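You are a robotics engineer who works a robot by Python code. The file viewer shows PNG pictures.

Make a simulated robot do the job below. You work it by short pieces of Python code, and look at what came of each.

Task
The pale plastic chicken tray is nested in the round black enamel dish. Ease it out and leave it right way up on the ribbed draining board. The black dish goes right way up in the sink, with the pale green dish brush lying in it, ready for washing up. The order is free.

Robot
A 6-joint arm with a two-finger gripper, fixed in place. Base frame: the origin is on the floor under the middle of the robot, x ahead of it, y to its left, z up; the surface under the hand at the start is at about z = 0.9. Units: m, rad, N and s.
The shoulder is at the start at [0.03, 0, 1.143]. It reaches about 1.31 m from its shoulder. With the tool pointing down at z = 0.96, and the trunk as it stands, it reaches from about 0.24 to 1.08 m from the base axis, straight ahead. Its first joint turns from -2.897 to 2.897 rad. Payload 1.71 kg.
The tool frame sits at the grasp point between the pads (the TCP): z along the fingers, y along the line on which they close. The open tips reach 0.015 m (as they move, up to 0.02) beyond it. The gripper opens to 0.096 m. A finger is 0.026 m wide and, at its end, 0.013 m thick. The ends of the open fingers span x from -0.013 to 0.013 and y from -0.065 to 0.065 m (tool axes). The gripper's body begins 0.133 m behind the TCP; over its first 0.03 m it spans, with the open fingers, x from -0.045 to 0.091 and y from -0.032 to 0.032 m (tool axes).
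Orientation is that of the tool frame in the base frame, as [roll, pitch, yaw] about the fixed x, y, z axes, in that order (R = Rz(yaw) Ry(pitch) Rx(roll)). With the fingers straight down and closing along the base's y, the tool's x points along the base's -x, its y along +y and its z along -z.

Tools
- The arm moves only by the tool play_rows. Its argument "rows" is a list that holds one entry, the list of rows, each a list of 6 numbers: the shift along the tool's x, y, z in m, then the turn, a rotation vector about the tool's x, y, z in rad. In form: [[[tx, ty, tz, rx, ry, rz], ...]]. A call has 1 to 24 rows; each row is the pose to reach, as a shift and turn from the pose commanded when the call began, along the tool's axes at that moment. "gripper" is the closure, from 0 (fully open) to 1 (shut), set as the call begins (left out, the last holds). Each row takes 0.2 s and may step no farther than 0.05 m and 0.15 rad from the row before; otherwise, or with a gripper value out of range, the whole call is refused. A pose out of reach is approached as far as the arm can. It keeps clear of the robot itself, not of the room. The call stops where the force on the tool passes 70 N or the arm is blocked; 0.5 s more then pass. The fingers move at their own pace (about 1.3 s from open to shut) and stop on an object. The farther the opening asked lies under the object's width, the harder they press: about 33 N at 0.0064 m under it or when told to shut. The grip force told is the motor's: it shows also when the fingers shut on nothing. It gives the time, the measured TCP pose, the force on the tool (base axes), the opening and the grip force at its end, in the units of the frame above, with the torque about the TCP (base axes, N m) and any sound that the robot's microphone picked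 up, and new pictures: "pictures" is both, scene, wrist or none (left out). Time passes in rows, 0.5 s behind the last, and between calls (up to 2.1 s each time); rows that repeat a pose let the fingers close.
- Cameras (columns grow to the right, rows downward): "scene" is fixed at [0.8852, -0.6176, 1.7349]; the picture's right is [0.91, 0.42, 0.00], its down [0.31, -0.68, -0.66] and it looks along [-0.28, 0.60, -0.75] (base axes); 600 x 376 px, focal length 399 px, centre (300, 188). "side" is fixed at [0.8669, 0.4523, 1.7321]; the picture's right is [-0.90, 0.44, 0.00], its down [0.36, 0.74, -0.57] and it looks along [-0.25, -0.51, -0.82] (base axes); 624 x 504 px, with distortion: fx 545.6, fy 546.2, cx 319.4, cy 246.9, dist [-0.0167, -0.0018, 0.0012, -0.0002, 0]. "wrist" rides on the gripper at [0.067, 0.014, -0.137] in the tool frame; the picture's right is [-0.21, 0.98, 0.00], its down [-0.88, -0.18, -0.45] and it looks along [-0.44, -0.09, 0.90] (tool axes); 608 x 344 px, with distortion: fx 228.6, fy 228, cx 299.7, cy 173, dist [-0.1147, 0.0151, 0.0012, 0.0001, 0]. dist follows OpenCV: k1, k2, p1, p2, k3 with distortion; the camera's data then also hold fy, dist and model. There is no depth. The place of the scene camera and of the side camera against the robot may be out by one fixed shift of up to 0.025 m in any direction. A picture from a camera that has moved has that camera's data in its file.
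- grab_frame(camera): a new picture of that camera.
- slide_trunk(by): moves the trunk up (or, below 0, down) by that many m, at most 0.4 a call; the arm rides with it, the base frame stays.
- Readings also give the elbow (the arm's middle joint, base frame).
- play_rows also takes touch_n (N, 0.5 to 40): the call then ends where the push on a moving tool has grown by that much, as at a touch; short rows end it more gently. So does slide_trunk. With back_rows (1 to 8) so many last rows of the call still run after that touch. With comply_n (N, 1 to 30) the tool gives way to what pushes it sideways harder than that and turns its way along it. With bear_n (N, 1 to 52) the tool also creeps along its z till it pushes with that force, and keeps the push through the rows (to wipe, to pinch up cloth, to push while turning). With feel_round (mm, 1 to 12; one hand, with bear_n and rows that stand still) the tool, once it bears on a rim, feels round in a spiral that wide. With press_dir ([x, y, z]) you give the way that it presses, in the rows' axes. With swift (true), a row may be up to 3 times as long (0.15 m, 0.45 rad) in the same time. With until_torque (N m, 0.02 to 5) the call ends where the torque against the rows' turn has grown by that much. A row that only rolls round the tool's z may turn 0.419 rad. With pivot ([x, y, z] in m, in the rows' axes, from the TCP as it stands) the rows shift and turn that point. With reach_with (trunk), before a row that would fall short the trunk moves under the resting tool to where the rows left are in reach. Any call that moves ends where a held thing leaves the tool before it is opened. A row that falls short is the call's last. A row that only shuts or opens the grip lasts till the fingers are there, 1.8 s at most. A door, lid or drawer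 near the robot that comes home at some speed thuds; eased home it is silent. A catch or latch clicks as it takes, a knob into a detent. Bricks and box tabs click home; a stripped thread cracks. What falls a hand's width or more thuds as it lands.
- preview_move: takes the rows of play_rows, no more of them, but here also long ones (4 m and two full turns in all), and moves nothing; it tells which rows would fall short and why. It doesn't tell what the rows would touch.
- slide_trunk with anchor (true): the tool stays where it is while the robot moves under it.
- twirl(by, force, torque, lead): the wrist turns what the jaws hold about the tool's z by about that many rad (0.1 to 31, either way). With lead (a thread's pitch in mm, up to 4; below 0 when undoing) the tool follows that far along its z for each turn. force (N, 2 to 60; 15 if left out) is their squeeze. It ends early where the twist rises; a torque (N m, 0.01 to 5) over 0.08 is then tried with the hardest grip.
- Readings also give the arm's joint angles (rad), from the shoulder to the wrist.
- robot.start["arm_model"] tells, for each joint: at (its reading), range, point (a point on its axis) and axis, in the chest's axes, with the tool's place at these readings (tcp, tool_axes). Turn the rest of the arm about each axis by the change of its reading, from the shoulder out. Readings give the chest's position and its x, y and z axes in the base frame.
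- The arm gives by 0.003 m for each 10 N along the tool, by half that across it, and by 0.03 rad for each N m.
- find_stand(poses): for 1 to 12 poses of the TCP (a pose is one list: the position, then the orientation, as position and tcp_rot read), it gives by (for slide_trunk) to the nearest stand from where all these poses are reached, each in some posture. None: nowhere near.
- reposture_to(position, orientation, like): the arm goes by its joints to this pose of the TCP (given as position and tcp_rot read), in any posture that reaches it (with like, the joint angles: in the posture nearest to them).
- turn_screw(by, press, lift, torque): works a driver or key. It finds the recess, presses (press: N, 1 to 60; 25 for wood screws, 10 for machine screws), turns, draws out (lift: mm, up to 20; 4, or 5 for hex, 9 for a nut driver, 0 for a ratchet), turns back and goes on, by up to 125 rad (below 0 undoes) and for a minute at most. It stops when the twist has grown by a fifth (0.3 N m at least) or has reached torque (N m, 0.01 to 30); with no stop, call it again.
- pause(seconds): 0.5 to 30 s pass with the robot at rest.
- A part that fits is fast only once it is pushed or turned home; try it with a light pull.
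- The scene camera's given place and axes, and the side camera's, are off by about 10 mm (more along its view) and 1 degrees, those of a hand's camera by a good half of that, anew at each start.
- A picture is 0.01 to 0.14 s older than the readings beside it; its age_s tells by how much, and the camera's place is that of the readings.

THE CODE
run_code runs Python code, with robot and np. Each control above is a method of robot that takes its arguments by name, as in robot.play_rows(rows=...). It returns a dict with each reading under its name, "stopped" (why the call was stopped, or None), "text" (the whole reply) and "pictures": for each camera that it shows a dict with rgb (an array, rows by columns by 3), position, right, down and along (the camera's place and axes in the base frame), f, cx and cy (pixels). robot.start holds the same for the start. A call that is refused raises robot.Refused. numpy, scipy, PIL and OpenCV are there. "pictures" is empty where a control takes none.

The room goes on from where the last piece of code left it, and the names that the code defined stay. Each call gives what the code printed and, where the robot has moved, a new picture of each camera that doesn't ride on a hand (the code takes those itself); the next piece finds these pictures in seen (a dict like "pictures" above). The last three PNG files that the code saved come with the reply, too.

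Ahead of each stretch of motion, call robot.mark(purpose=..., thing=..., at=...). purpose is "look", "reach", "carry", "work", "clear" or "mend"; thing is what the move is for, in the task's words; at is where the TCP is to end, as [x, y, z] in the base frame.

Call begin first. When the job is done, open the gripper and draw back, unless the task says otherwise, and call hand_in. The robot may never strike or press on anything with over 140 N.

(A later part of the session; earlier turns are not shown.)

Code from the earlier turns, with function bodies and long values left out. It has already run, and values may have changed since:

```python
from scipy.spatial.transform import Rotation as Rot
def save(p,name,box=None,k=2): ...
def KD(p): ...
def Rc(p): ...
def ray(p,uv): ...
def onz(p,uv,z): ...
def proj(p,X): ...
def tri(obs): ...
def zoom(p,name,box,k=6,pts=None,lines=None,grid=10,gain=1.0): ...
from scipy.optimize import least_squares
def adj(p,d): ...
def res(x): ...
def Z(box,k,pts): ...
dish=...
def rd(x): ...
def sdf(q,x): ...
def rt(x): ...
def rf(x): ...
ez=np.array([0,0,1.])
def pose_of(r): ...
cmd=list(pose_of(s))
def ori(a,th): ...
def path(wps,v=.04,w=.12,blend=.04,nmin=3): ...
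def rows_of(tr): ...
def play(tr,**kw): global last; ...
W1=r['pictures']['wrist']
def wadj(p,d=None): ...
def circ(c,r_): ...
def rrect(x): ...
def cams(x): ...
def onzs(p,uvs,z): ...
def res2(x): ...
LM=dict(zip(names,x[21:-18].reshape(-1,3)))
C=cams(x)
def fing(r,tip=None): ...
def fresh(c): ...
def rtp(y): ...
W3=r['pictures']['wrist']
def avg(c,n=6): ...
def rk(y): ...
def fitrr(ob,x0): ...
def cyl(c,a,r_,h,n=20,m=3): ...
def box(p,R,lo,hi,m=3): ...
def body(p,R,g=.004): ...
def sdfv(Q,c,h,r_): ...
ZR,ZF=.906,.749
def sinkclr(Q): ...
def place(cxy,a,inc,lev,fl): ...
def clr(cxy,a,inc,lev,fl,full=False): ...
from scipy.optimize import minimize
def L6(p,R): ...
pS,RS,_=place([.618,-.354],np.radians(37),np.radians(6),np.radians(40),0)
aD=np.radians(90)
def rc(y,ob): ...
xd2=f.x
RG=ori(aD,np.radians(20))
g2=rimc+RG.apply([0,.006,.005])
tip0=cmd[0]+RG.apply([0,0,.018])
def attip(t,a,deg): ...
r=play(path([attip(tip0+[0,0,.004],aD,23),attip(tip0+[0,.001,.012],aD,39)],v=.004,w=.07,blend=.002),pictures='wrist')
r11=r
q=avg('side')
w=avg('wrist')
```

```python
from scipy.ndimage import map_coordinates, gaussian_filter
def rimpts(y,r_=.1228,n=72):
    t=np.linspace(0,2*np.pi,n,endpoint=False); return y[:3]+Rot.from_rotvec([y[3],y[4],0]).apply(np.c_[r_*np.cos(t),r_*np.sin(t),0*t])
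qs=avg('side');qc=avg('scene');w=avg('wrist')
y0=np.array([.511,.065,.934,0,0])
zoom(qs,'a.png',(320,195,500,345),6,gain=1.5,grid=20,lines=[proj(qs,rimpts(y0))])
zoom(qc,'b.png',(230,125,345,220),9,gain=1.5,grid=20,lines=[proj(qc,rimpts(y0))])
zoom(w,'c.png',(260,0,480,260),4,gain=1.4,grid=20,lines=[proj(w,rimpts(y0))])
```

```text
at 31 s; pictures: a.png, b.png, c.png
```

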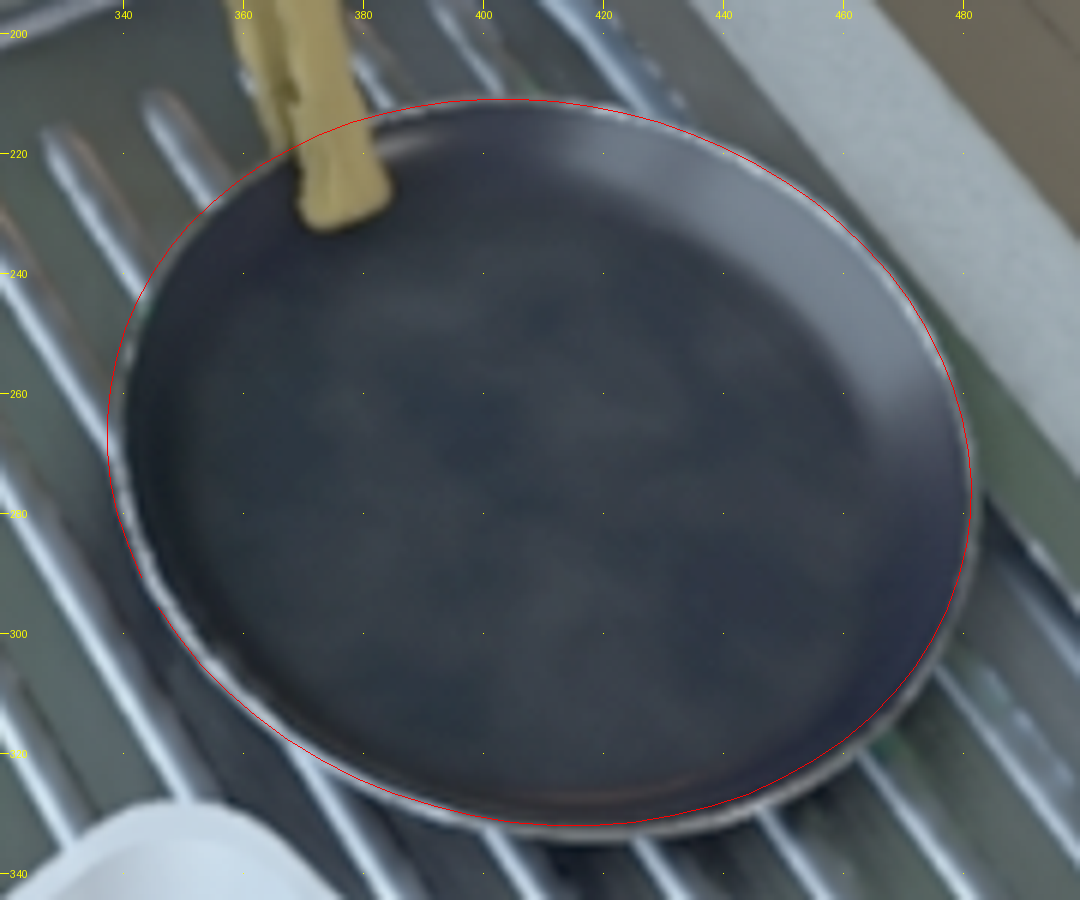

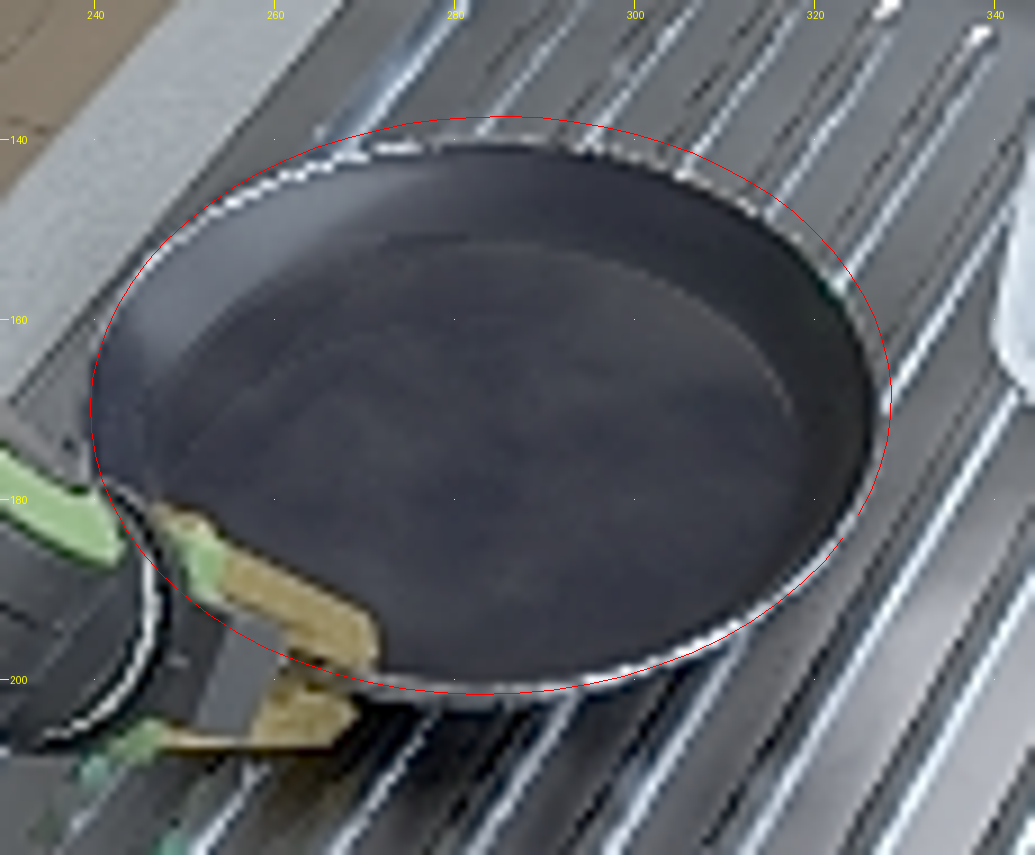

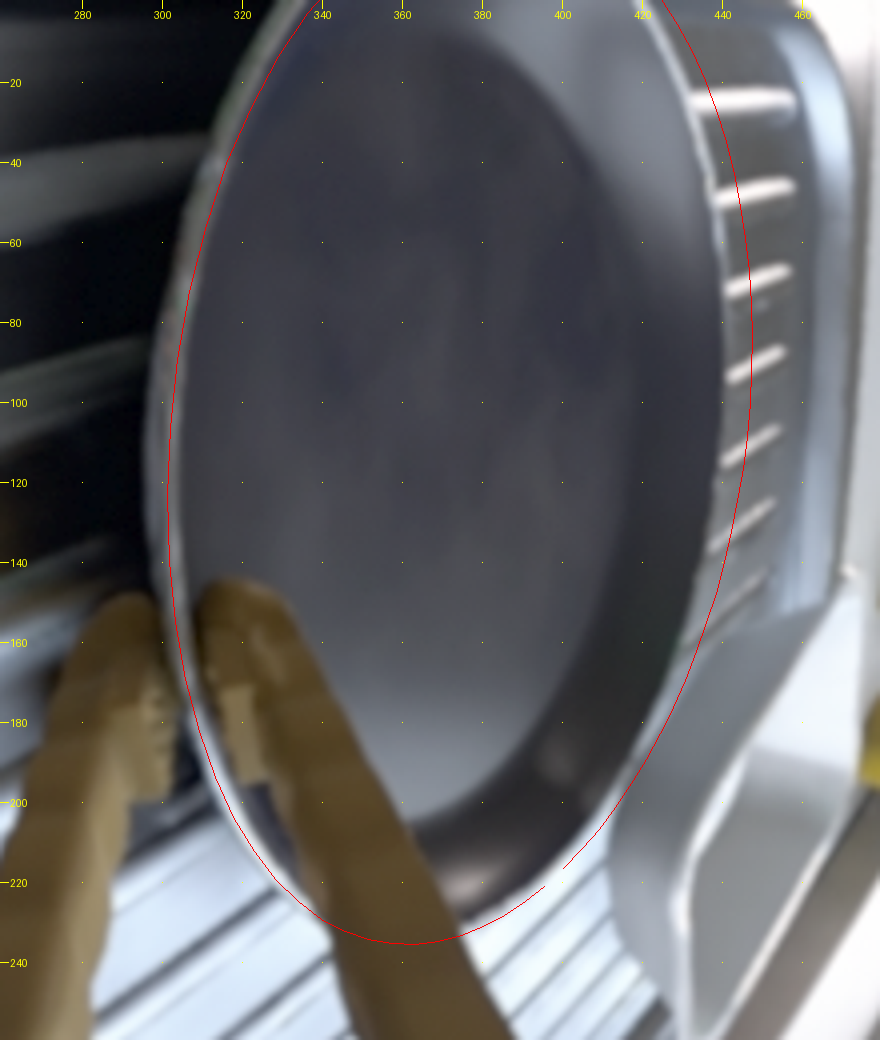

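```python
ob=[(qs,Z((320,195),6,[(118,420),(128,350),(160,275),(230,193),(400,112),(500,99),(620,108),(750,153),(850,225),(930,330),(975,460),(960,600),(870,745),(740,815),(600,835),(440,812),(270,725),(165,600),(128,510)])),
 (qc,Z((230,125),9,[(88,400),(110,315),(160,252),(230,205),(310,170),(400,148),(510,140),(630,157),(740,203),(830,280),(878,400),(845,525),(730,635),(600,682),(500,690),(400,685)])),
 (w,Z((260,0),4,[(300,5),(250,90),(220,165),(187,290),(173,420),(172,520),(181,630),(202,730),(245,840),(290,900),(500,900),(580,825),(680,655),(720,470),(728,330),(712,170),(680,65),(650,8)]))]
def rcirc(y,ob):
    n=Rot.from_rotvec([y[3],y[4],0]).apply(ez);o=[]
    for p,uvs in ob:
        for uv in uvs:
            a,d=ray(p,uv); q=a+d*((y[:3]-a)@n)/(d@n); o.append(np.linalg.norm(q-y[:3])-y[5])
    return np.array(o)
f=least_squares(rcirc,np.r_[y0,.123],args=(ob,));print(f.x,np.degrees(f.x[3:5]),np.std(f.fun)); yd=f.x
f0=least_squares(rcirc,np.r_[y0,.123],args=([(C[c],dish[c]) for c in dish],));print('at rest',f0.x,np.degrees(f0.x[3:5]))
p,R=pose_of(r11); Q=R.inv().apply(rimpts(yd,yd[5],360)-p); print('rim in tool',Q[np.argmin(np.linalg.norm(Q,axis=1))])
```

```text
[ 0.5086  0.0648  0.9304 -0.0321 -0.0035  0.1224] [-1.8371 -0.199 ] 0.0018496439435700385
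at rest [0.5147 0.0595 0.9239 0.001  0.0078 0.1238] [0.0578 0.4461]
rim in tool [-0.     -0.0003 -0.0052]
at 31 s; pictures: none, as the robot has not moved
```

```python
def hold(yd,a):
    Rd=Rot.from_rotvec([yd[3],yd[4],0])*Rot.from_euler('z',a)
    return Rd.inv().apply(pose_of(last)[0]-yd[:3]),Rd.inv()*cmd[1]
H=hold(yd,aD); print(H[0])
def dp(c,a,inc):
    Rd=Rot.from_euler('ZY',[a,inc],degrees=True); return (np.array(c)+Rd.apply(H[0]),Rd*H[1])
r=play(path([dp([.510,.058,.968],90,1),dp([.522,-.005,.972],80,1)],v=.016,w=.06,blend=.015),pictures='wrist'); r12=r
w=wadj(r['pictures']['wrist'])
def dish_now(r):
    p,R=pose_of(r); Rd=R*H[1].inv(); t=np.linspace(0,2*np.pi,73); return p-Rd.apply(H[0])+Rd.apply(np.c_[np.cos(t),np.sin(t),0*t]*.1228)
zoom(w,'c.png',(260,0,480,260),4,gain=1.4,grid=20,lines=[proj(w,dish_now(r))])
```

```text
[-0.1187 -0.0043 -0.0038]
time: 33.0
position: [0.5041, -0.123, 0.9692]
tcp_rot: [2.45, -0.005, 2.964]
wrist_force: [-0.3, 0.1, -2.9]
ft_torque: [-0.33, 0.03, 0.0]
grip_width: 0.0039
finger_force: 31.3
joint angles: [0.579, 0.461, 0.0, 2.712, 0.654, 1.819, -0.323]
elbow: [0.2158, -0.1224, 1.5881]
joints allow a turn about the tool's z of: [3.316, -2.618]
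trunk travel left (down, up): [-0.31, 0.08]
chest position: [0.018, -0.0003, 1.1424]
chest axes: [[0.9999, 0.0, -0.0156], [0.0, 1.0, 0.0002], [0.0156, -0.0002, 0.9999]]
stopped None rows 9 cmd [ 0.5056 -0.1227  0.9703] [ 2.4463 -0.0035  2.9671]
at 33 s; pictures: scene, side, c.png
```

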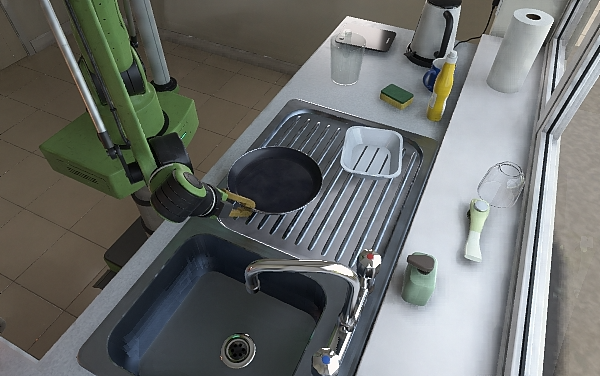

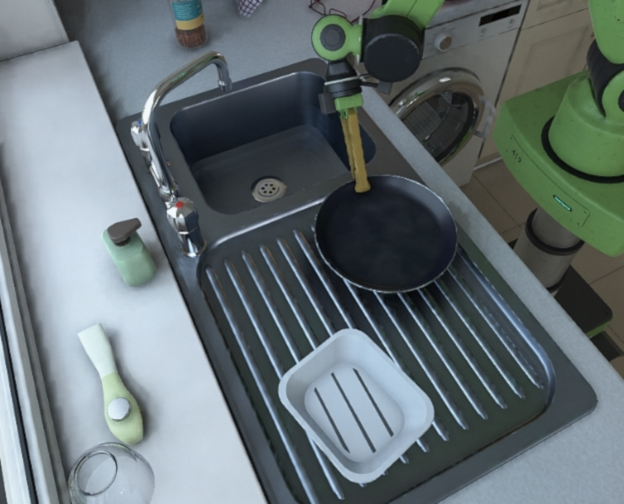

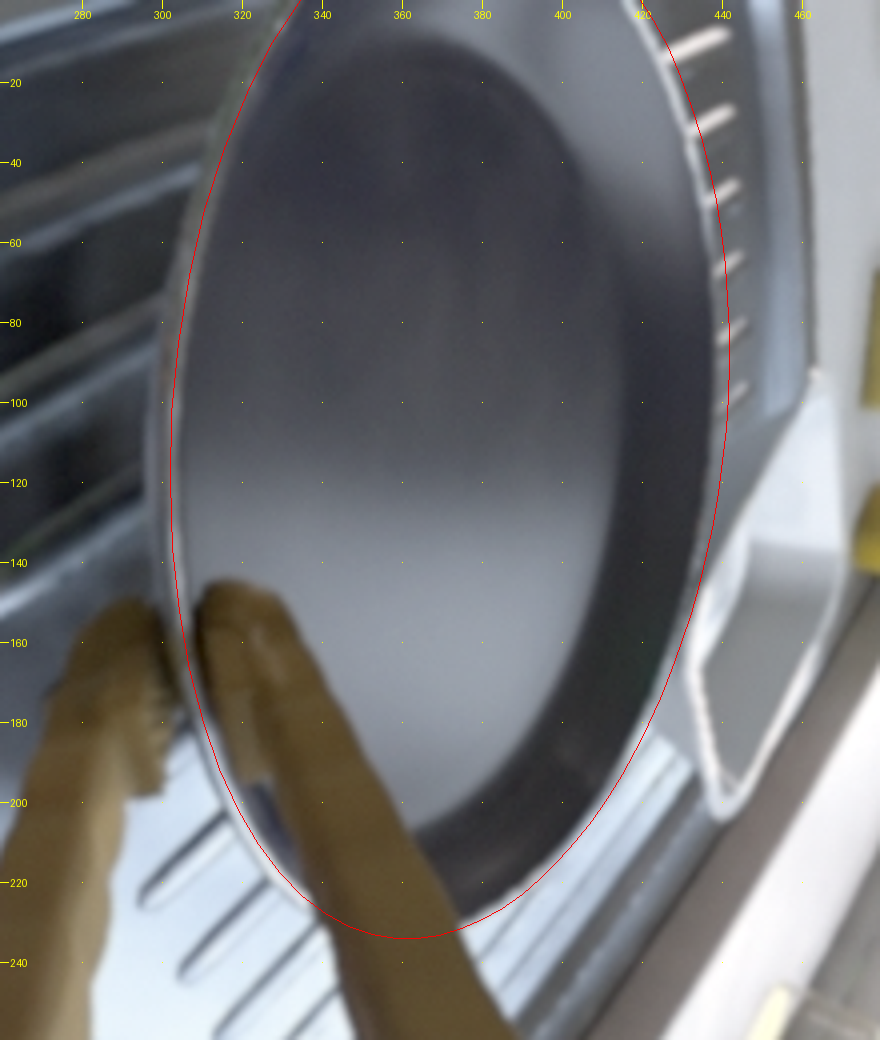

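```python
dr=Rot.from_euler('y',.8,degrees=True); H=(H[0],dr.inv()*H[1])
t_=np.linspace(0,2*np.pi,73); U=np.c_[np.cos(t_),np.sin(t_),0*t_]
spout=np.vstack([np.linspace([.667,-.348,1.075],[.670,-.345,1.15],8),np.linspace([.67,-.345,1.155],[.81,-.288,1.155],12),np.linspace([.824,-.277,.92],[.824,-.277,1.15],12),np.linspace([.824,-.165,.9],[.824,-.165,1.03],8),np.linspace([.824,-.388,.9],[.824,-.388,1.03],8)])
from scipy.spatial.distance import cdist
def clr2(p,R,g=.004,with_dish=True):
    B={k:np.vstack(v) for k,v in body(p,R,g).items()}
    if with_dish:
        Rd=R*H[1].inv(); c=p-Rd.apply(H[0]); B['dish']=c+Rd.apply(U*.126)
    d={k:sinkclr(B[k]).min() for k in B}; d['tap']=cdist(np.vstack(list(B.values())),spout).min()-.015
    return d
rd_=lambda d:{k:int(round(v*1000)) for k,v in d.items()}
for inc in(6,7.5,9):
  for a in(33,36,39):
    zc=ZF+.028+.106*np.sin(np.radians(inc))
    f=minimize(lambda c:-min(clr2(*dp([c[0],c[1],zc],a,inc)).values()),[.617,-.352],method='Nelder-Mead',options=dict(xatol=2e-4,fatol=1e-4,initial_simplex=[[.617,-.352],[.622,-.352],[.617,-.347]]))
    print(inc,a,f.x,round(zc,4),rd_(clr2(*dp([*f.x,zc],a,inc))))
tr=path([dp([.575,-.26,.975],50,3),dp([.598,-.358,.965],37,6),dp([.608,-.356,.875],36,8)],v=.028,w=.08,blend=.03)
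for p,R in tr:
    Rd=R*H[1].inv(); c=p-Rd.apply(H[0]); print(p,int(1000*sinkclr(c+Rd.apply(U*.108-[0,0,.028])).min()),rd_(clr2(p,R)))
print(len(tr),robot.preview_move(rows=rows_of(tr))['text'])
```

```text
6 33 [ 0.6237 -0.3551] 0.7881 {'pitch': 43, 'roll': 22, 'fore': 45, 'link': 56, 'cam': 12, 'body': 21, 'servo': 19, 'fing': 39, 'dish': 12, 'tap': 129}
6 36 [ 0.6229 -0.3504] 0.7881 {'pitch': 43, 'roll': 25, 'fore': 45, 'link': 56, 'cam': 13, 'body': 26, 'servo': 15, 'fing': 43, 'dish': 13, 'tap': 129}
6 39 [ 0.6178 -0.3474] 0.7881 {'pitch': 43, 'roll': 21, 'fore': 45, 'link': 56, 'cam': 12, 'body': 21, 'servo': 11, 'fing': 37, 'dish': 11, 'tap': 132}
7.5 33 [ 0.6215 -0.3551] 0.7908 {'pitch': 52, 'roll': 27, 'fore': 55, 'link': 66, 'cam': 14, 'body': 24, 'servo': 23, 'fing': 40, 'dish': 14, 'tap': 130}
7.5 36 [ 0.6205 -0.3543] 0.7908 {'pitch': 52, 'roll': 28, 'fore': 55, 'link': 66, 'cam': 15, 'body': 26, 'servo': 17, 'fing': 41, 'dish': 15, 'tap': 130}
7.5 39 [ 0.6186 -0.3509] 0.7908 {'pitch': 52, 'roll': 23, 'fore': 55, 'link': 66, 'cam': 16, 'body': 22, 'servo': 15, 'fing': 36, 'dish': 15, 'tap': 131}
9 33 [ 0.6182 -0.359 ] 0.7936 {'pitch': 62, 'roll': 30, 'fore': 64, 'link': 75, 'cam': 18, 'body': 28, 'servo': 24, 'fing': 40, 'dish': 18, 'tap': 131}
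9 36 [ 0.6173 -0.3558] 0.7936 {'pitch': 62, 'roll': 33, 'fore': 64, 'link': 75, 'cam': 19, 'body': 31, 'servo': 20, 'fing': 42, 'dish': 19, 'tap': 131}
9 39 [ 0.6156 -0.3526] 0.7936 {'pitch': 62, 'roll': 29, 'fore': 64, 'link': 75, 'cam': 19, 'body': 26, 'servo': 17, 'fing': 37, 'dish': 17, 'tap': 132}
[ 0.5054 -0.1315  0.9706] 33 {'pitch': 215, 'roll': 171, 'fore': 207, 'link': 220, 'cam': 164, 'body': 148, 'servo': 157, 'fing': 53, 'dish': 60, 'tap': 147}
[ 0.5052 -0.1492  0.9711] 33 {'pitch': 214, 'roll': 177, 'fore': 208, 'link': 220, 'cam': 165, 'body': 153, 'servo': 161, 'fing': 54, 'dish': 61, 'tap': 146}
[ 0.5047 -0.1758  0.972 ] 33 {'pitch': 213, 'roll': 176, 'fore': 209, 'link': 221, 'cam': 166, 'body': 158, 'servo': 172, 'fing': 54, 'dish': 61, 'tap': 144}
[ 0.5043 -0.2024  0.9728] 33 {'pitch': 213, 'roll': 175, 'fore': 210, 'link': 222, 'cam': 167, 'body': 157, 'servo': 183, 'fing': 56, 'dish': 61, 'tap': 142}
[ 0.5039 -0.229   0.9736] 34 {'pitch': 212, 'roll': 174, 'fore': 212, 'link': 223, 'cam': 168, 'body': 156, 'servo': 181, 'fing': 67, 'dish': 61, 'tap': 138}
[ 0.5035 -0.2556  0.9744] 34 {'pitch': 212, 'roll': 174, 'fore': 213, 'link': 224, 'cam': 169, 'body': 155, 'servo': 179, 'fing': 85, 'dish': 62, 'tap': 128}
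[ 0.5031 -0.2822  0.9752] 34 {'pitch': 213, 'roll': 173, 'fore': 214, 'link': 225, 'cam': 171, 'body': 155, 'servo': 177, 'fing': 103, 'dish': 62, 'tap': 109}
[ 0.5027 -0.3088  0.9761] 34 {'pitch': 213, 'roll': 173, 'fore': 216, 'link': 227, 'cam': 172, 'body': 155, 'servo': 176, 'fing': 107, 'dish': 62, 'tap': 94}
[ 0.5023 -0.3353  0.9768] 34 {'pitch': 214, 'roll': 173, 'fore': 217, 'link': 228, 'cam': 172, 'body': 155, 'servo': 175, 'fing': 107, 'dish': 62, 'tap': 86}
[ 0.5027 -0.3616  0.9767] 32 {'pitch': 215, 'roll': 174, 'fore': 218, 'link': 229, 'cam': 173, 'body': 155, 'servo': 174, 'fing': 107, 'dish': 60, 'tap': 87}
[ 0.5037 -0.3875  0.9758] 29 {'pitch': 217, 'roll': 174, 'fore': 220, 'link': 231, 'cam': 174, 'body': 155, 'servo': 171, 'fing': 108, 'dish': 55, 'tap': 96}
[ 0.5051 -0.412   0.9734] 35 {'pitch': 217, 'roll': 173, 'fore': 220, 'link': 231, 'cam': 173, 'body': 154, 'servo': 165, 'fing': 107, 'dish': 52, 'tap': 97}
[ 0.507  -0.4271  0.9621] 46 {'pitch': 208, 'roll': 163, 'fore': 211, 'link': 222, 'cam': 162, 'body': 145, 'servo': 153, 'fing': 102, 'dish': 46, 'tap': 89}
[ 0.5095 -0.4312  0.9407] 49 {'pitch': 189, 'roll': 143, 'fore': 191, 'link': 202, 'cam': 142, 'body': 125, 'servo': 133, 'fing': 89, 'dish': 34, 'tap': 84}
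[ 0.5122 -0.43    0.9142] 47 {'pitch': 164, 'roll': 119, 'fore': 166, 'link': 177, 'cam': 116, 'body': 101, 'servo': 108, 'fing': 79, 'dish': 29, 'tap': 81}
[ 0.5141 -0.4292  0.8966] 45 {'pitch': 147, 'roll': 103, 'fore': 149, 'link': 160, 'cam': 99, 'body': 85, 'servo': 91, 'fing': 72, 'dish': 27, 'tap': 83}
[ 0.515  -0.4288  0.8878] 44 {'pitch': 139, 'roll': 95, 'fore': 141, 'link': 152, 'cam': 91, 'body': 78, 'servo': 83, 'fing': 68, 'dish': 26, 'tap': 85}
17 every row is in reach
at 33 s; pictures: scene, side
```

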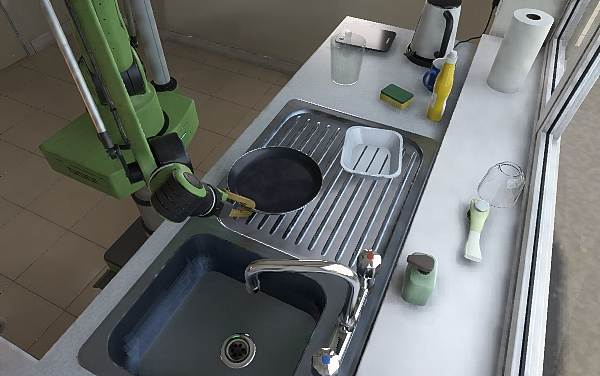

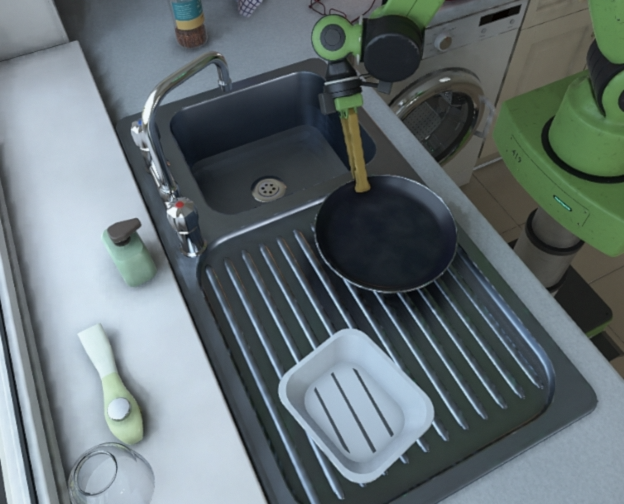

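```python
tr=path([dp([.575,-.26,.975],50,3),dp([.598,-.358,.965],37,6),dp([.608,-.356,.845],35,8)],v=.028,w=.08,blend=.03)
print(len(tr),rd_(clr2(*tr[-1])))
robot.mark(purpose='carry',thing='round black enamel dish',at=list(map(float,dp([.621,-.353,.788],35,6)[0])))
r=play(tr,pictures='wrist'); r13=r
def show(r):
    w=wadj(r['pictures']['wrist']); qs=avg('side',3); qc=avg('scene',3)
    top=rrect([.5835,-.368,ZR,0,.187,.167,.057]); bot=rrect([.584,-.3685,ZF,0,.175,.1555,.045])
    dens=lambda l:np.vstack([np.linspace(l[i],l[i+1],8) for i in range(len(l)-1)])
    vis=lambda p,l:l[((l-p['position'])@p['along'])>.45*np.linalg.norm(l-p['position'],axis=1)]
    zoom(w,'a.png',(0,0,608,344),2.2,gain=1.4,grid=40,lines=[proj(w,dish_now(r))],pts=proj(w,vis(w,np.vstack([dens(top),dens(bot)]))[::2]))
    zoom(qs,'b.png',(140,0,420,240),4,gain=1.6,grid=20,lines=[proj(qs,dish_now(r))])
    zoom(qc,'c.png',(40,180,360,376),4,gain=1.6,grid=20,lines=[proj(qc,dish_now(r))])
show(r)
```

```text
18 {'pitch': 109, 'roll': 65, 'fore': 111, 'link': 122, 'cam': 61, 'body': 50, 'servo': 55, 'fing': 51, 'dish': 24, 'tap': 100}
time: 36.9
position: [0.5125, -0.427, 0.857]
tcp_rot: [2.555, -0.006, 2.187]
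wrist_force: [0.5, 0.1, -3.8]
ft_torque: [-0.22, 0.29, 0.0]
grip_width: 0.0039
finger_force: 31.0
joint angles: [0.965, 0.77, 0.0, 2.759, 0.599, 1.574, -0.01]
elbow: [0.2277, -0.2838, 1.5004]
joints allow a turn about the tool's z of: [2.967, -2.967]
trunk travel left (down, up): [-0.31, 0.08]
chest position: [0.0181, -0.0001, 1.1424]
chest axes: [[0.9999, 0.0, -0.0157], [0.0, 1.0, 0.0], [0.0157, 0.0, 0.9999]]
stopped None rows 18 cmd [ 0.5137 -0.4272  0.8578] [ 2.5545 -0.0035  2.1813]
at 37 s; pictures: scene, side, a.png, b.png, c.png
```

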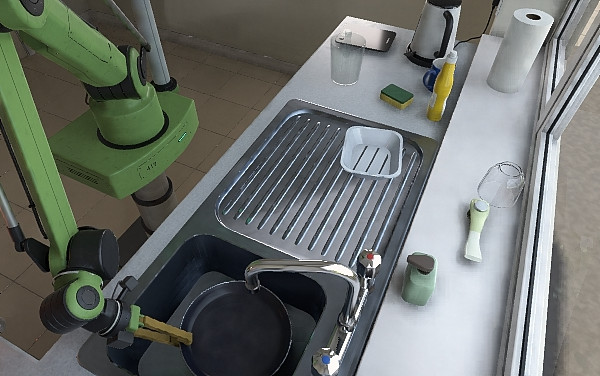

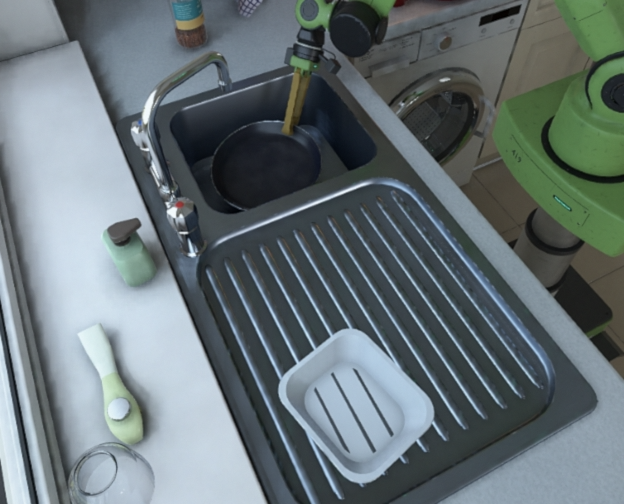

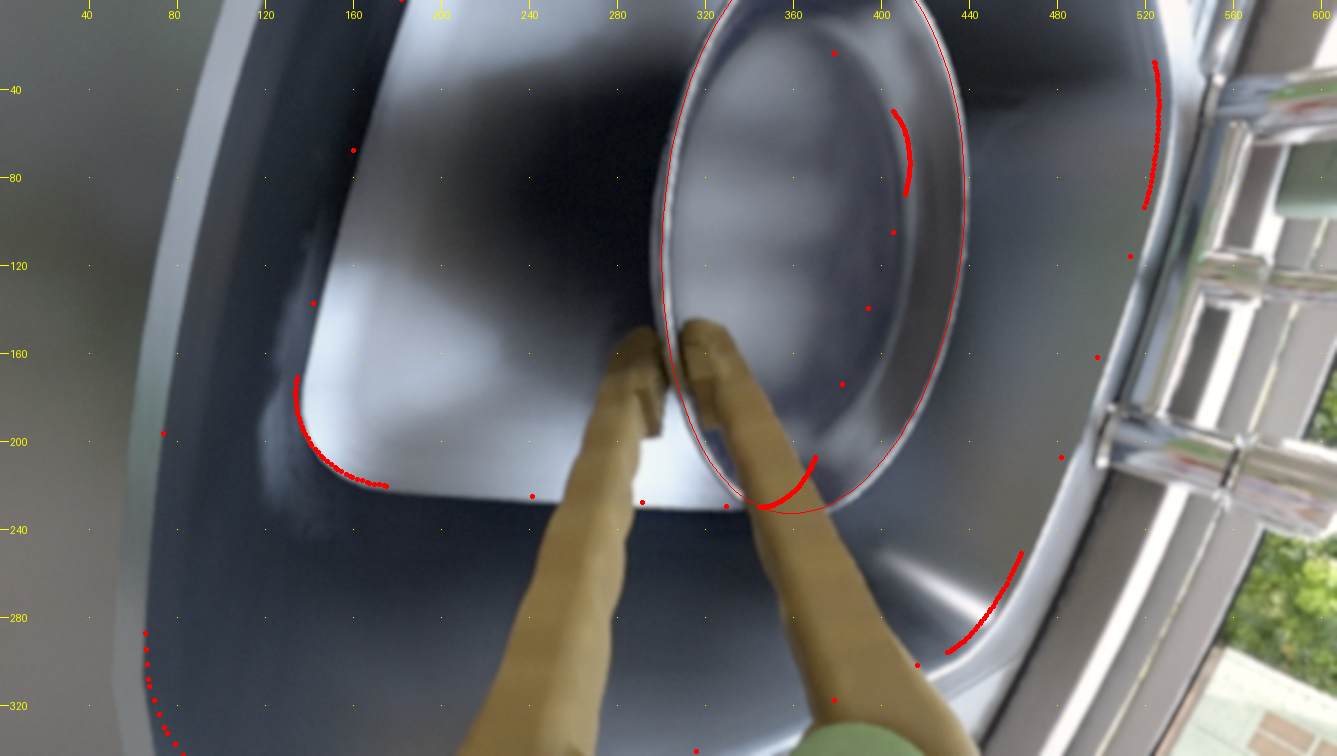

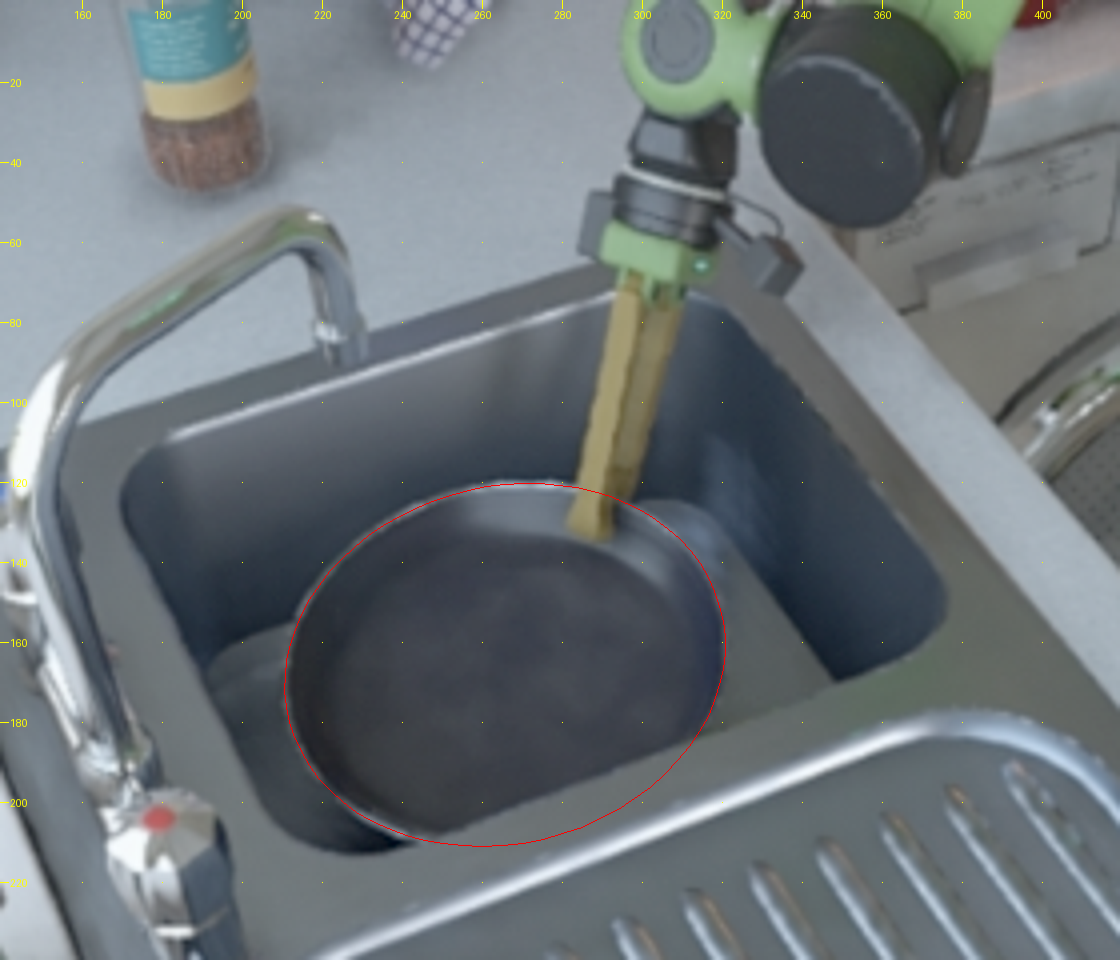

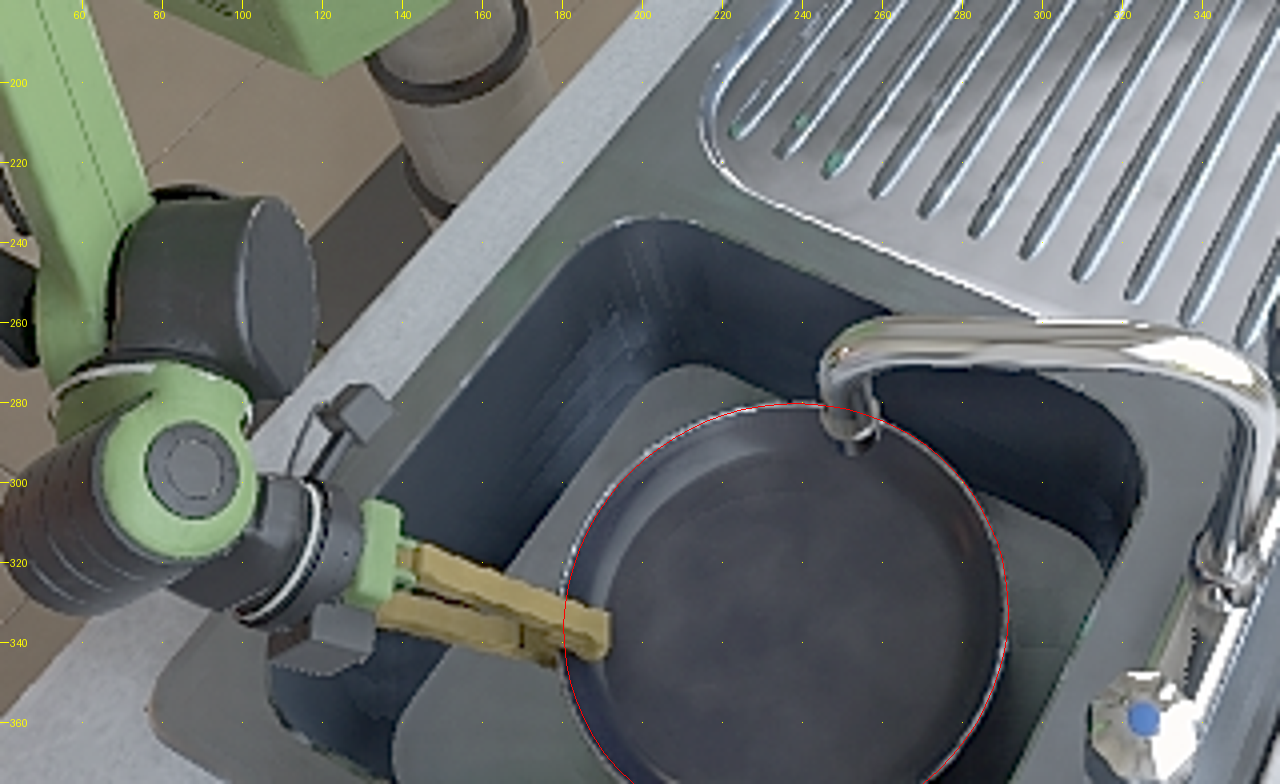

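```python
def fin(c,a,tilt,z):
    return (np.r_[np.array(c)+Rot.from_euler('z',a,degrees=True).apply([-.1175,-.0043,0])[:2],z],ori(np.radians(a),np.radians(tilt)))
for tilt in(28,30,32):
  for a in(32,35,38):
    print(tilt,a,rd_(clr2(*fin([.622,-.352],a,tilt,.776),g=.016,with_dish=False)))
print(sinkclr(np.array([.622,-.352,.775])+U*.126).min())
pF,RF=fin([.622,-.352],35,29,.776)
for z in(.83,.815): print(z,rd_(clr2(np.r_[pF[:2]-[.002,.001],z],RF)))
print(pF,robot.preview_move(rows=rows_of([(pF-[0,0,.008],RF)]))['text'])
```

```text
28 32 {'pitch': 43, 'roll': 30, 'fore': 42, 'link': 53, 'cam': 17, 'body': 31, 'servo': 31, 'fing': 46, 'tap': 225}
28 35 {'pitch': 43, 'roll': 35, 'fore': 42, 'link': 53, 'cam': 19, 'body': 37, 'servo': 24, 'fing': 52, 'tap': 224}
28 38 {'pitch': 43, 'roll': 28, 'fore': 42, 'link': 53, 'cam': 21, 'body': 30, 'servo': 18, 'fing': 43, 'tap': 224}
30 32 {'pitch': 37, 'roll': 24, 'fore': 38, 'link': 49, 'cam': 13, 'body': 27, 'servo': 27, 'fing': 43, 'tap': 233}
30 35 {'pitch': 37, 'roll': 30, 'fore': 38, 'link': 49, 'cam': 15, 'body': 33, 'servo': 20, 'fing': 49, 'tap': 232}
30 38 {'pitch': 37, 'roll': 24, 'fore': 38, 'link': 49, 'cam': 17, 'body': 27, 'servo': 14, 'fing': 41, 'tap': 232}
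32 32 {'pitch': 31, 'roll': 19, 'fore': 33, 'link': 44, 'cam': 9, 'body': 23, 'servo': 24, 'fing': 40, 'tap': 241}
32 35 {'pitch': 31, 'roll': 24, 'fore': 33, 'link': 44, 'cam': 11, 'body': 29, 'servo': 16, 'fing': 46, 'tap': 240}
32 38 {'pitch': 31, 'roll': 19, 'fore': 33, 'link': 44, 'cam': 12, 'body': 24, 'servo': 9, 'fing': 39, 'tap': 240}
0.012904458598726081
0.83 {'pitch': 93, 'roll': 59, 'fore': 94, 'link': 105, 'cam': 44, 'body': 50, 'servo': 42, 'fing': 56, 'dish': 18, 'tap': 123}
0.815 {'pitch': 78, 'roll': 48, 'fore': 79, 'link': 90, 'cam': 32, 'body': 44, 'servo': 33, 'fing': 52, 'dish': 17, 'tap': 136}
[ 0.5282 -0.4229  0.776 ] every row is in reach
at 37 s; pictures: scene, side
```

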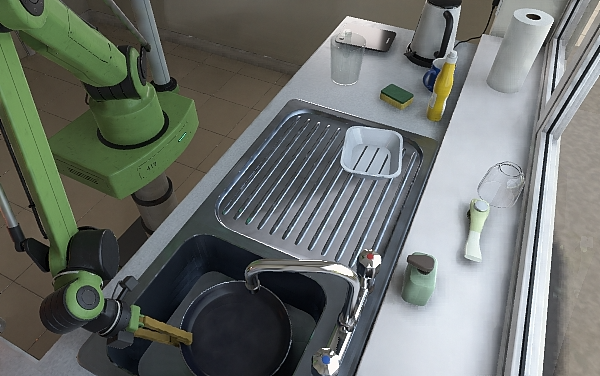

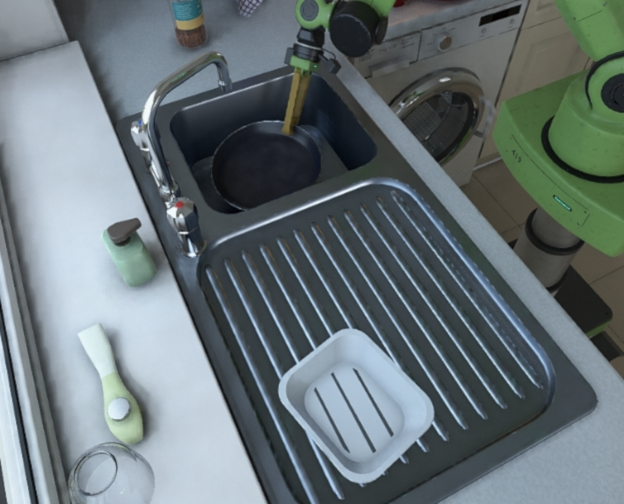

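```python
u35=np.array([np.cos(np.radians(35)),np.sin(np.radians(35)),0])
robot.mark(purpose='carry',thing='round black enamel dish',at=list(map(float,pF)))
tr=path([(np.r_[pF[:2],.826]+u35*.004,RF),(pF-[0,0,.004],RF)],v=.01,w=.05,blend=.008)
r=play(tr,touch_n=6.5,pictures='wrist'); r14=r; cmd[1]=RF
show(r)
```

```text
time: 41.3
position: [0.5297, -0.4249, 0.7769]
tcp_rot: [2.635, -0.002, 2.183]
wrist_force: [-0.2, -1.1, 1.8]
ft_torque: [0.05, -0.09, -0.02]
grip_width: 0.0039
finger_force: 30.7
joint angles: [0.913, 0.916, 0.0, 2.854, 0.518, 1.543, 0.037]
elbow: [0.2724, -0.3141, 1.4457]
joints allow a turn about the tool's z of: [2.793, -2.967]
trunk travel left (down, up): [-0.31, 0.08]
chest position: [0.018, -0.0001, 1.1424]
chest axes: [[0.9999, 0.0, -0.0156], [0.0, 1.0, 0.0], [0.0156, 0.0, 0.9999]]
stopped in row 12: the force on the tool changed by as much as was asked; the commanded pose now lies on the row's line, as far along as the tool got
stopped stopped in row 12: the force on the tool changed by as much as was asked; the commanded pose now lies on the row's line, as far along as the tool got rows 12 cmd [ 0.5297 -0.4249  0.7769] [ 2.635 -0.002  2.183]
at 41 s; pictures: scene, side, a.png, b.png, c.png
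```

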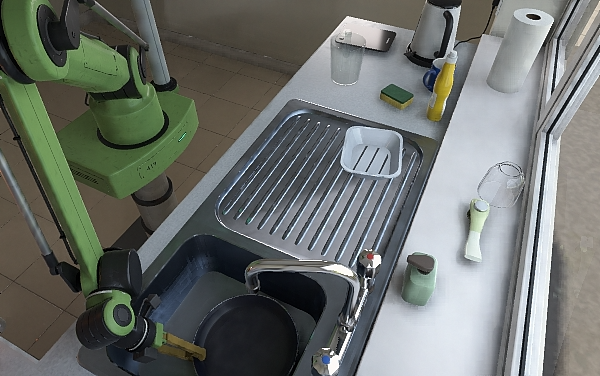

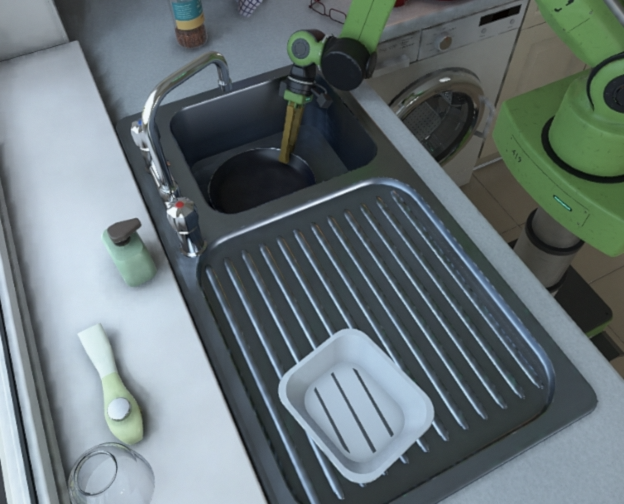

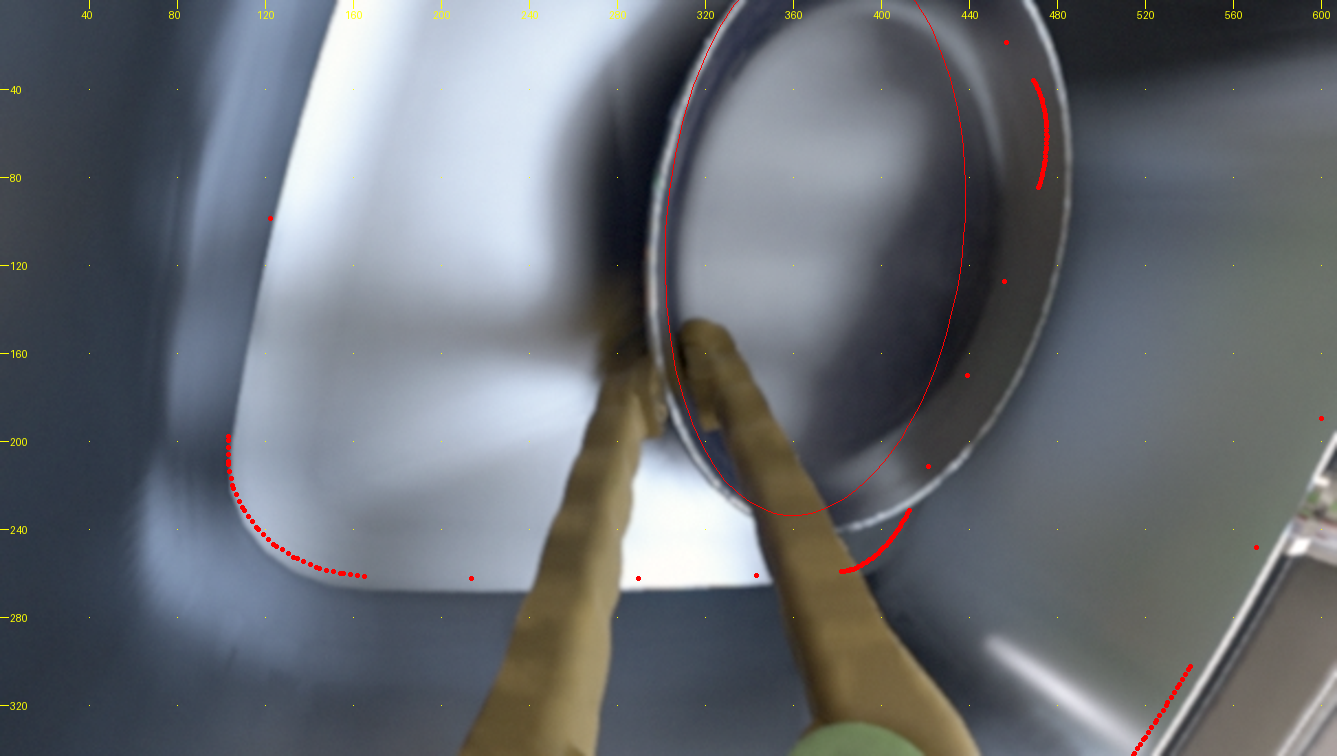

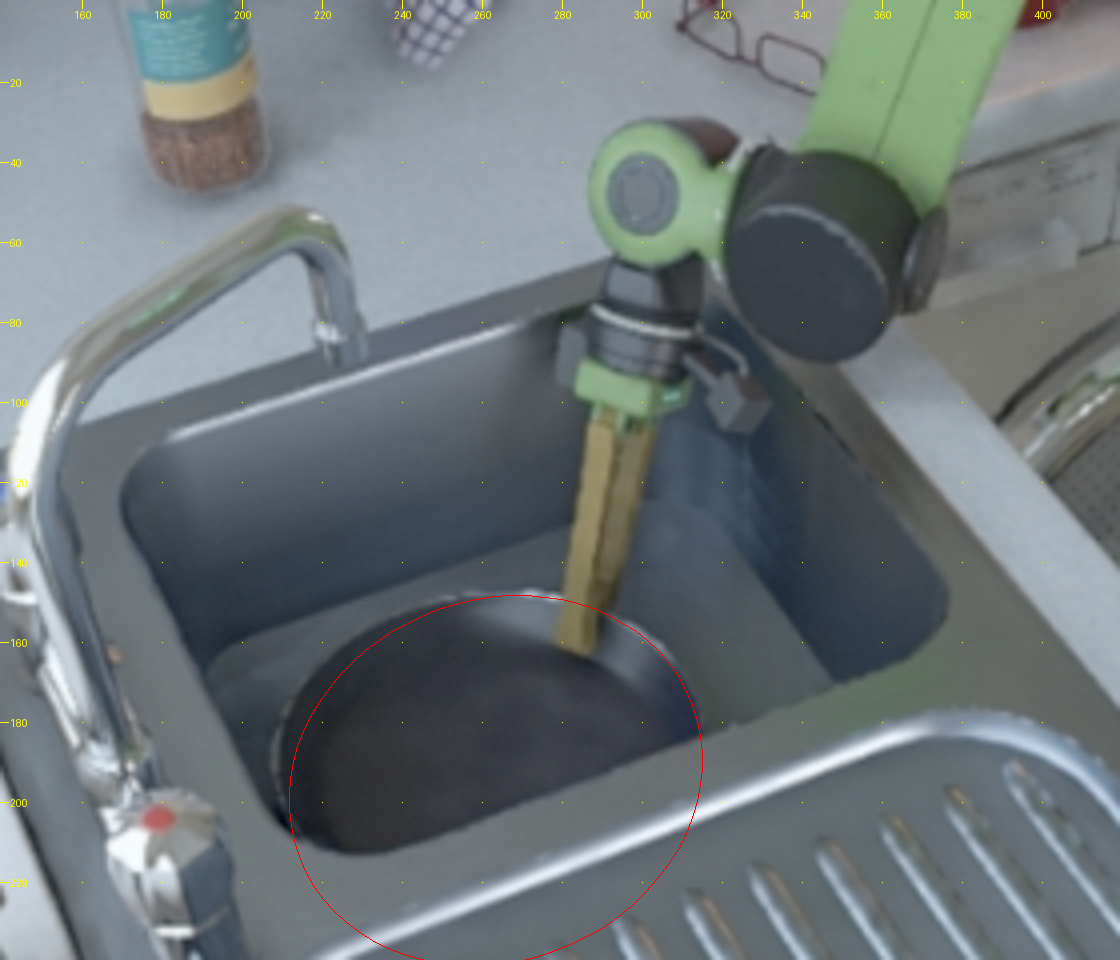

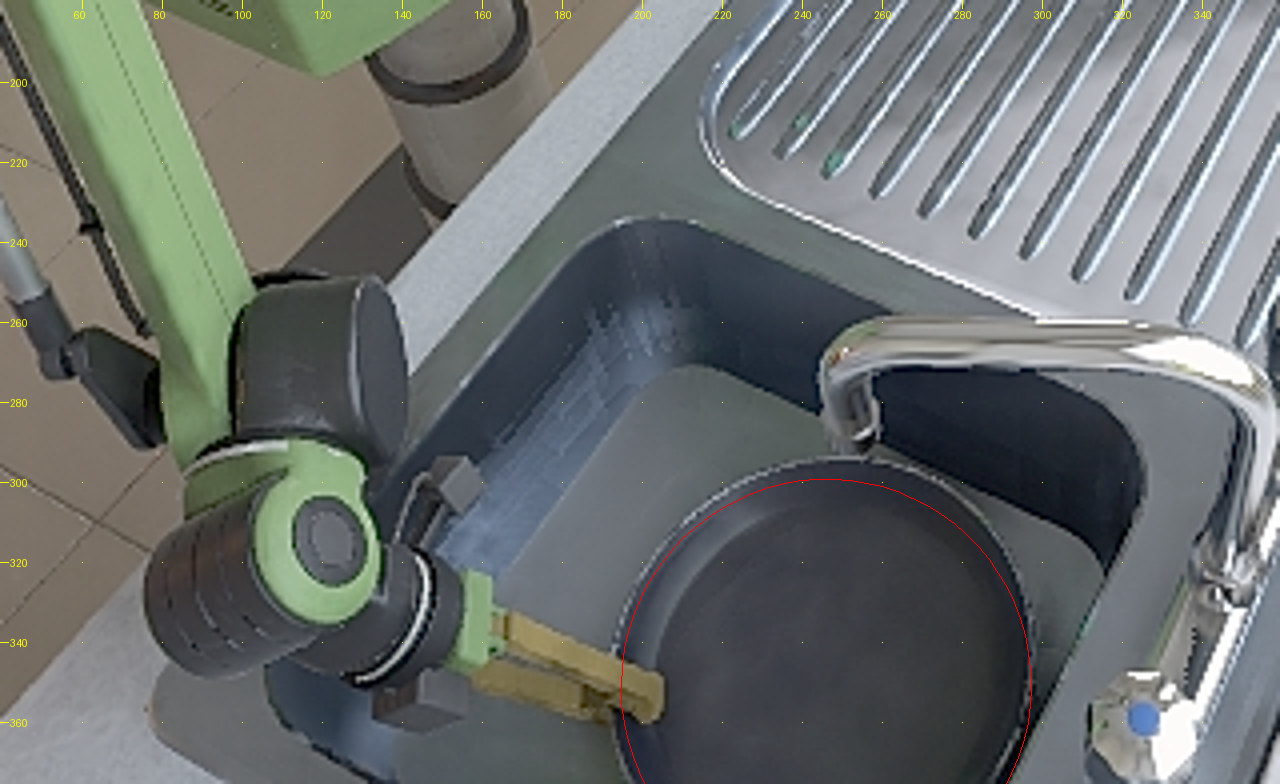

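```python
qs=avg('side');qc=avg('scene')
e=tri([(C['scene'],(472.5,256.5)),(C['side'],(88.5,328))])[0]; nk=tri([(C['scene'],(474.5,230.5)),(C['side'],(108,374.5))])[0]; bt=LM['button']
print(e,nk,bt)
w3=wadj(W3); w1=wadj(W1)
xl=lambda y: nk[0]+(y-nk[1])*(bt[0]-e[0])/(bt[1]-e[1])
ys=np.arange(-.04,.161,.02)
G=[np.c_[xl(ys),ys,0*ys+z] for z in(.955,.975,.995)]
zoom(w3,'a.png',(470,150,580,310),7,grid=10,lines=[proj(w3,g) for g in G],pts=proj(w3,np.vstack(G)))
zoom(w1,'b.png',(540,60,608,200),8,grid=10,lines=[proj(w1,g) for g in G],pts=proj(w1,np.vstack(G)))
zoom(qs,'c.png',(50,305,180,470),6,grid=10,lines=[proj(qs,G[1])],pts=proj(qs,G[1]))
for z in(.945,.95,.955,.96): print(z,onz(C['side'],(184,300),z),onz(w3,(495,167),z),onz(w3,(527.5,10),z))
```

```text
[ 1.0216 -0.0392  0.9865] [1.0157 0.0418 0.9758] [1.0114 0.1071 0.9949]
0.945 [ 0.8767 -0.0449  0.945 ] [0.9133 0.1796 0.945 ] [0.9009 0.3662 0.945 ]
0.95 [ 0.8766 -0.0417  0.95  ] [0.9    0.1829 0.95  ] [0.888  0.3623 0.95  ]
0.955 [ 0.8765 -0.0385  0.955 ] [0.8867 0.1861 0.955 ] [0.8752 0.3584 0.955 ]
0.96 [ 0.8765 -0.0353  0.96  ] [0.8734 0.1894 0.96  ] [0.8624 0.3545 0.96  ]
at 41 s; pictures: a.png, b.png, c.png
```

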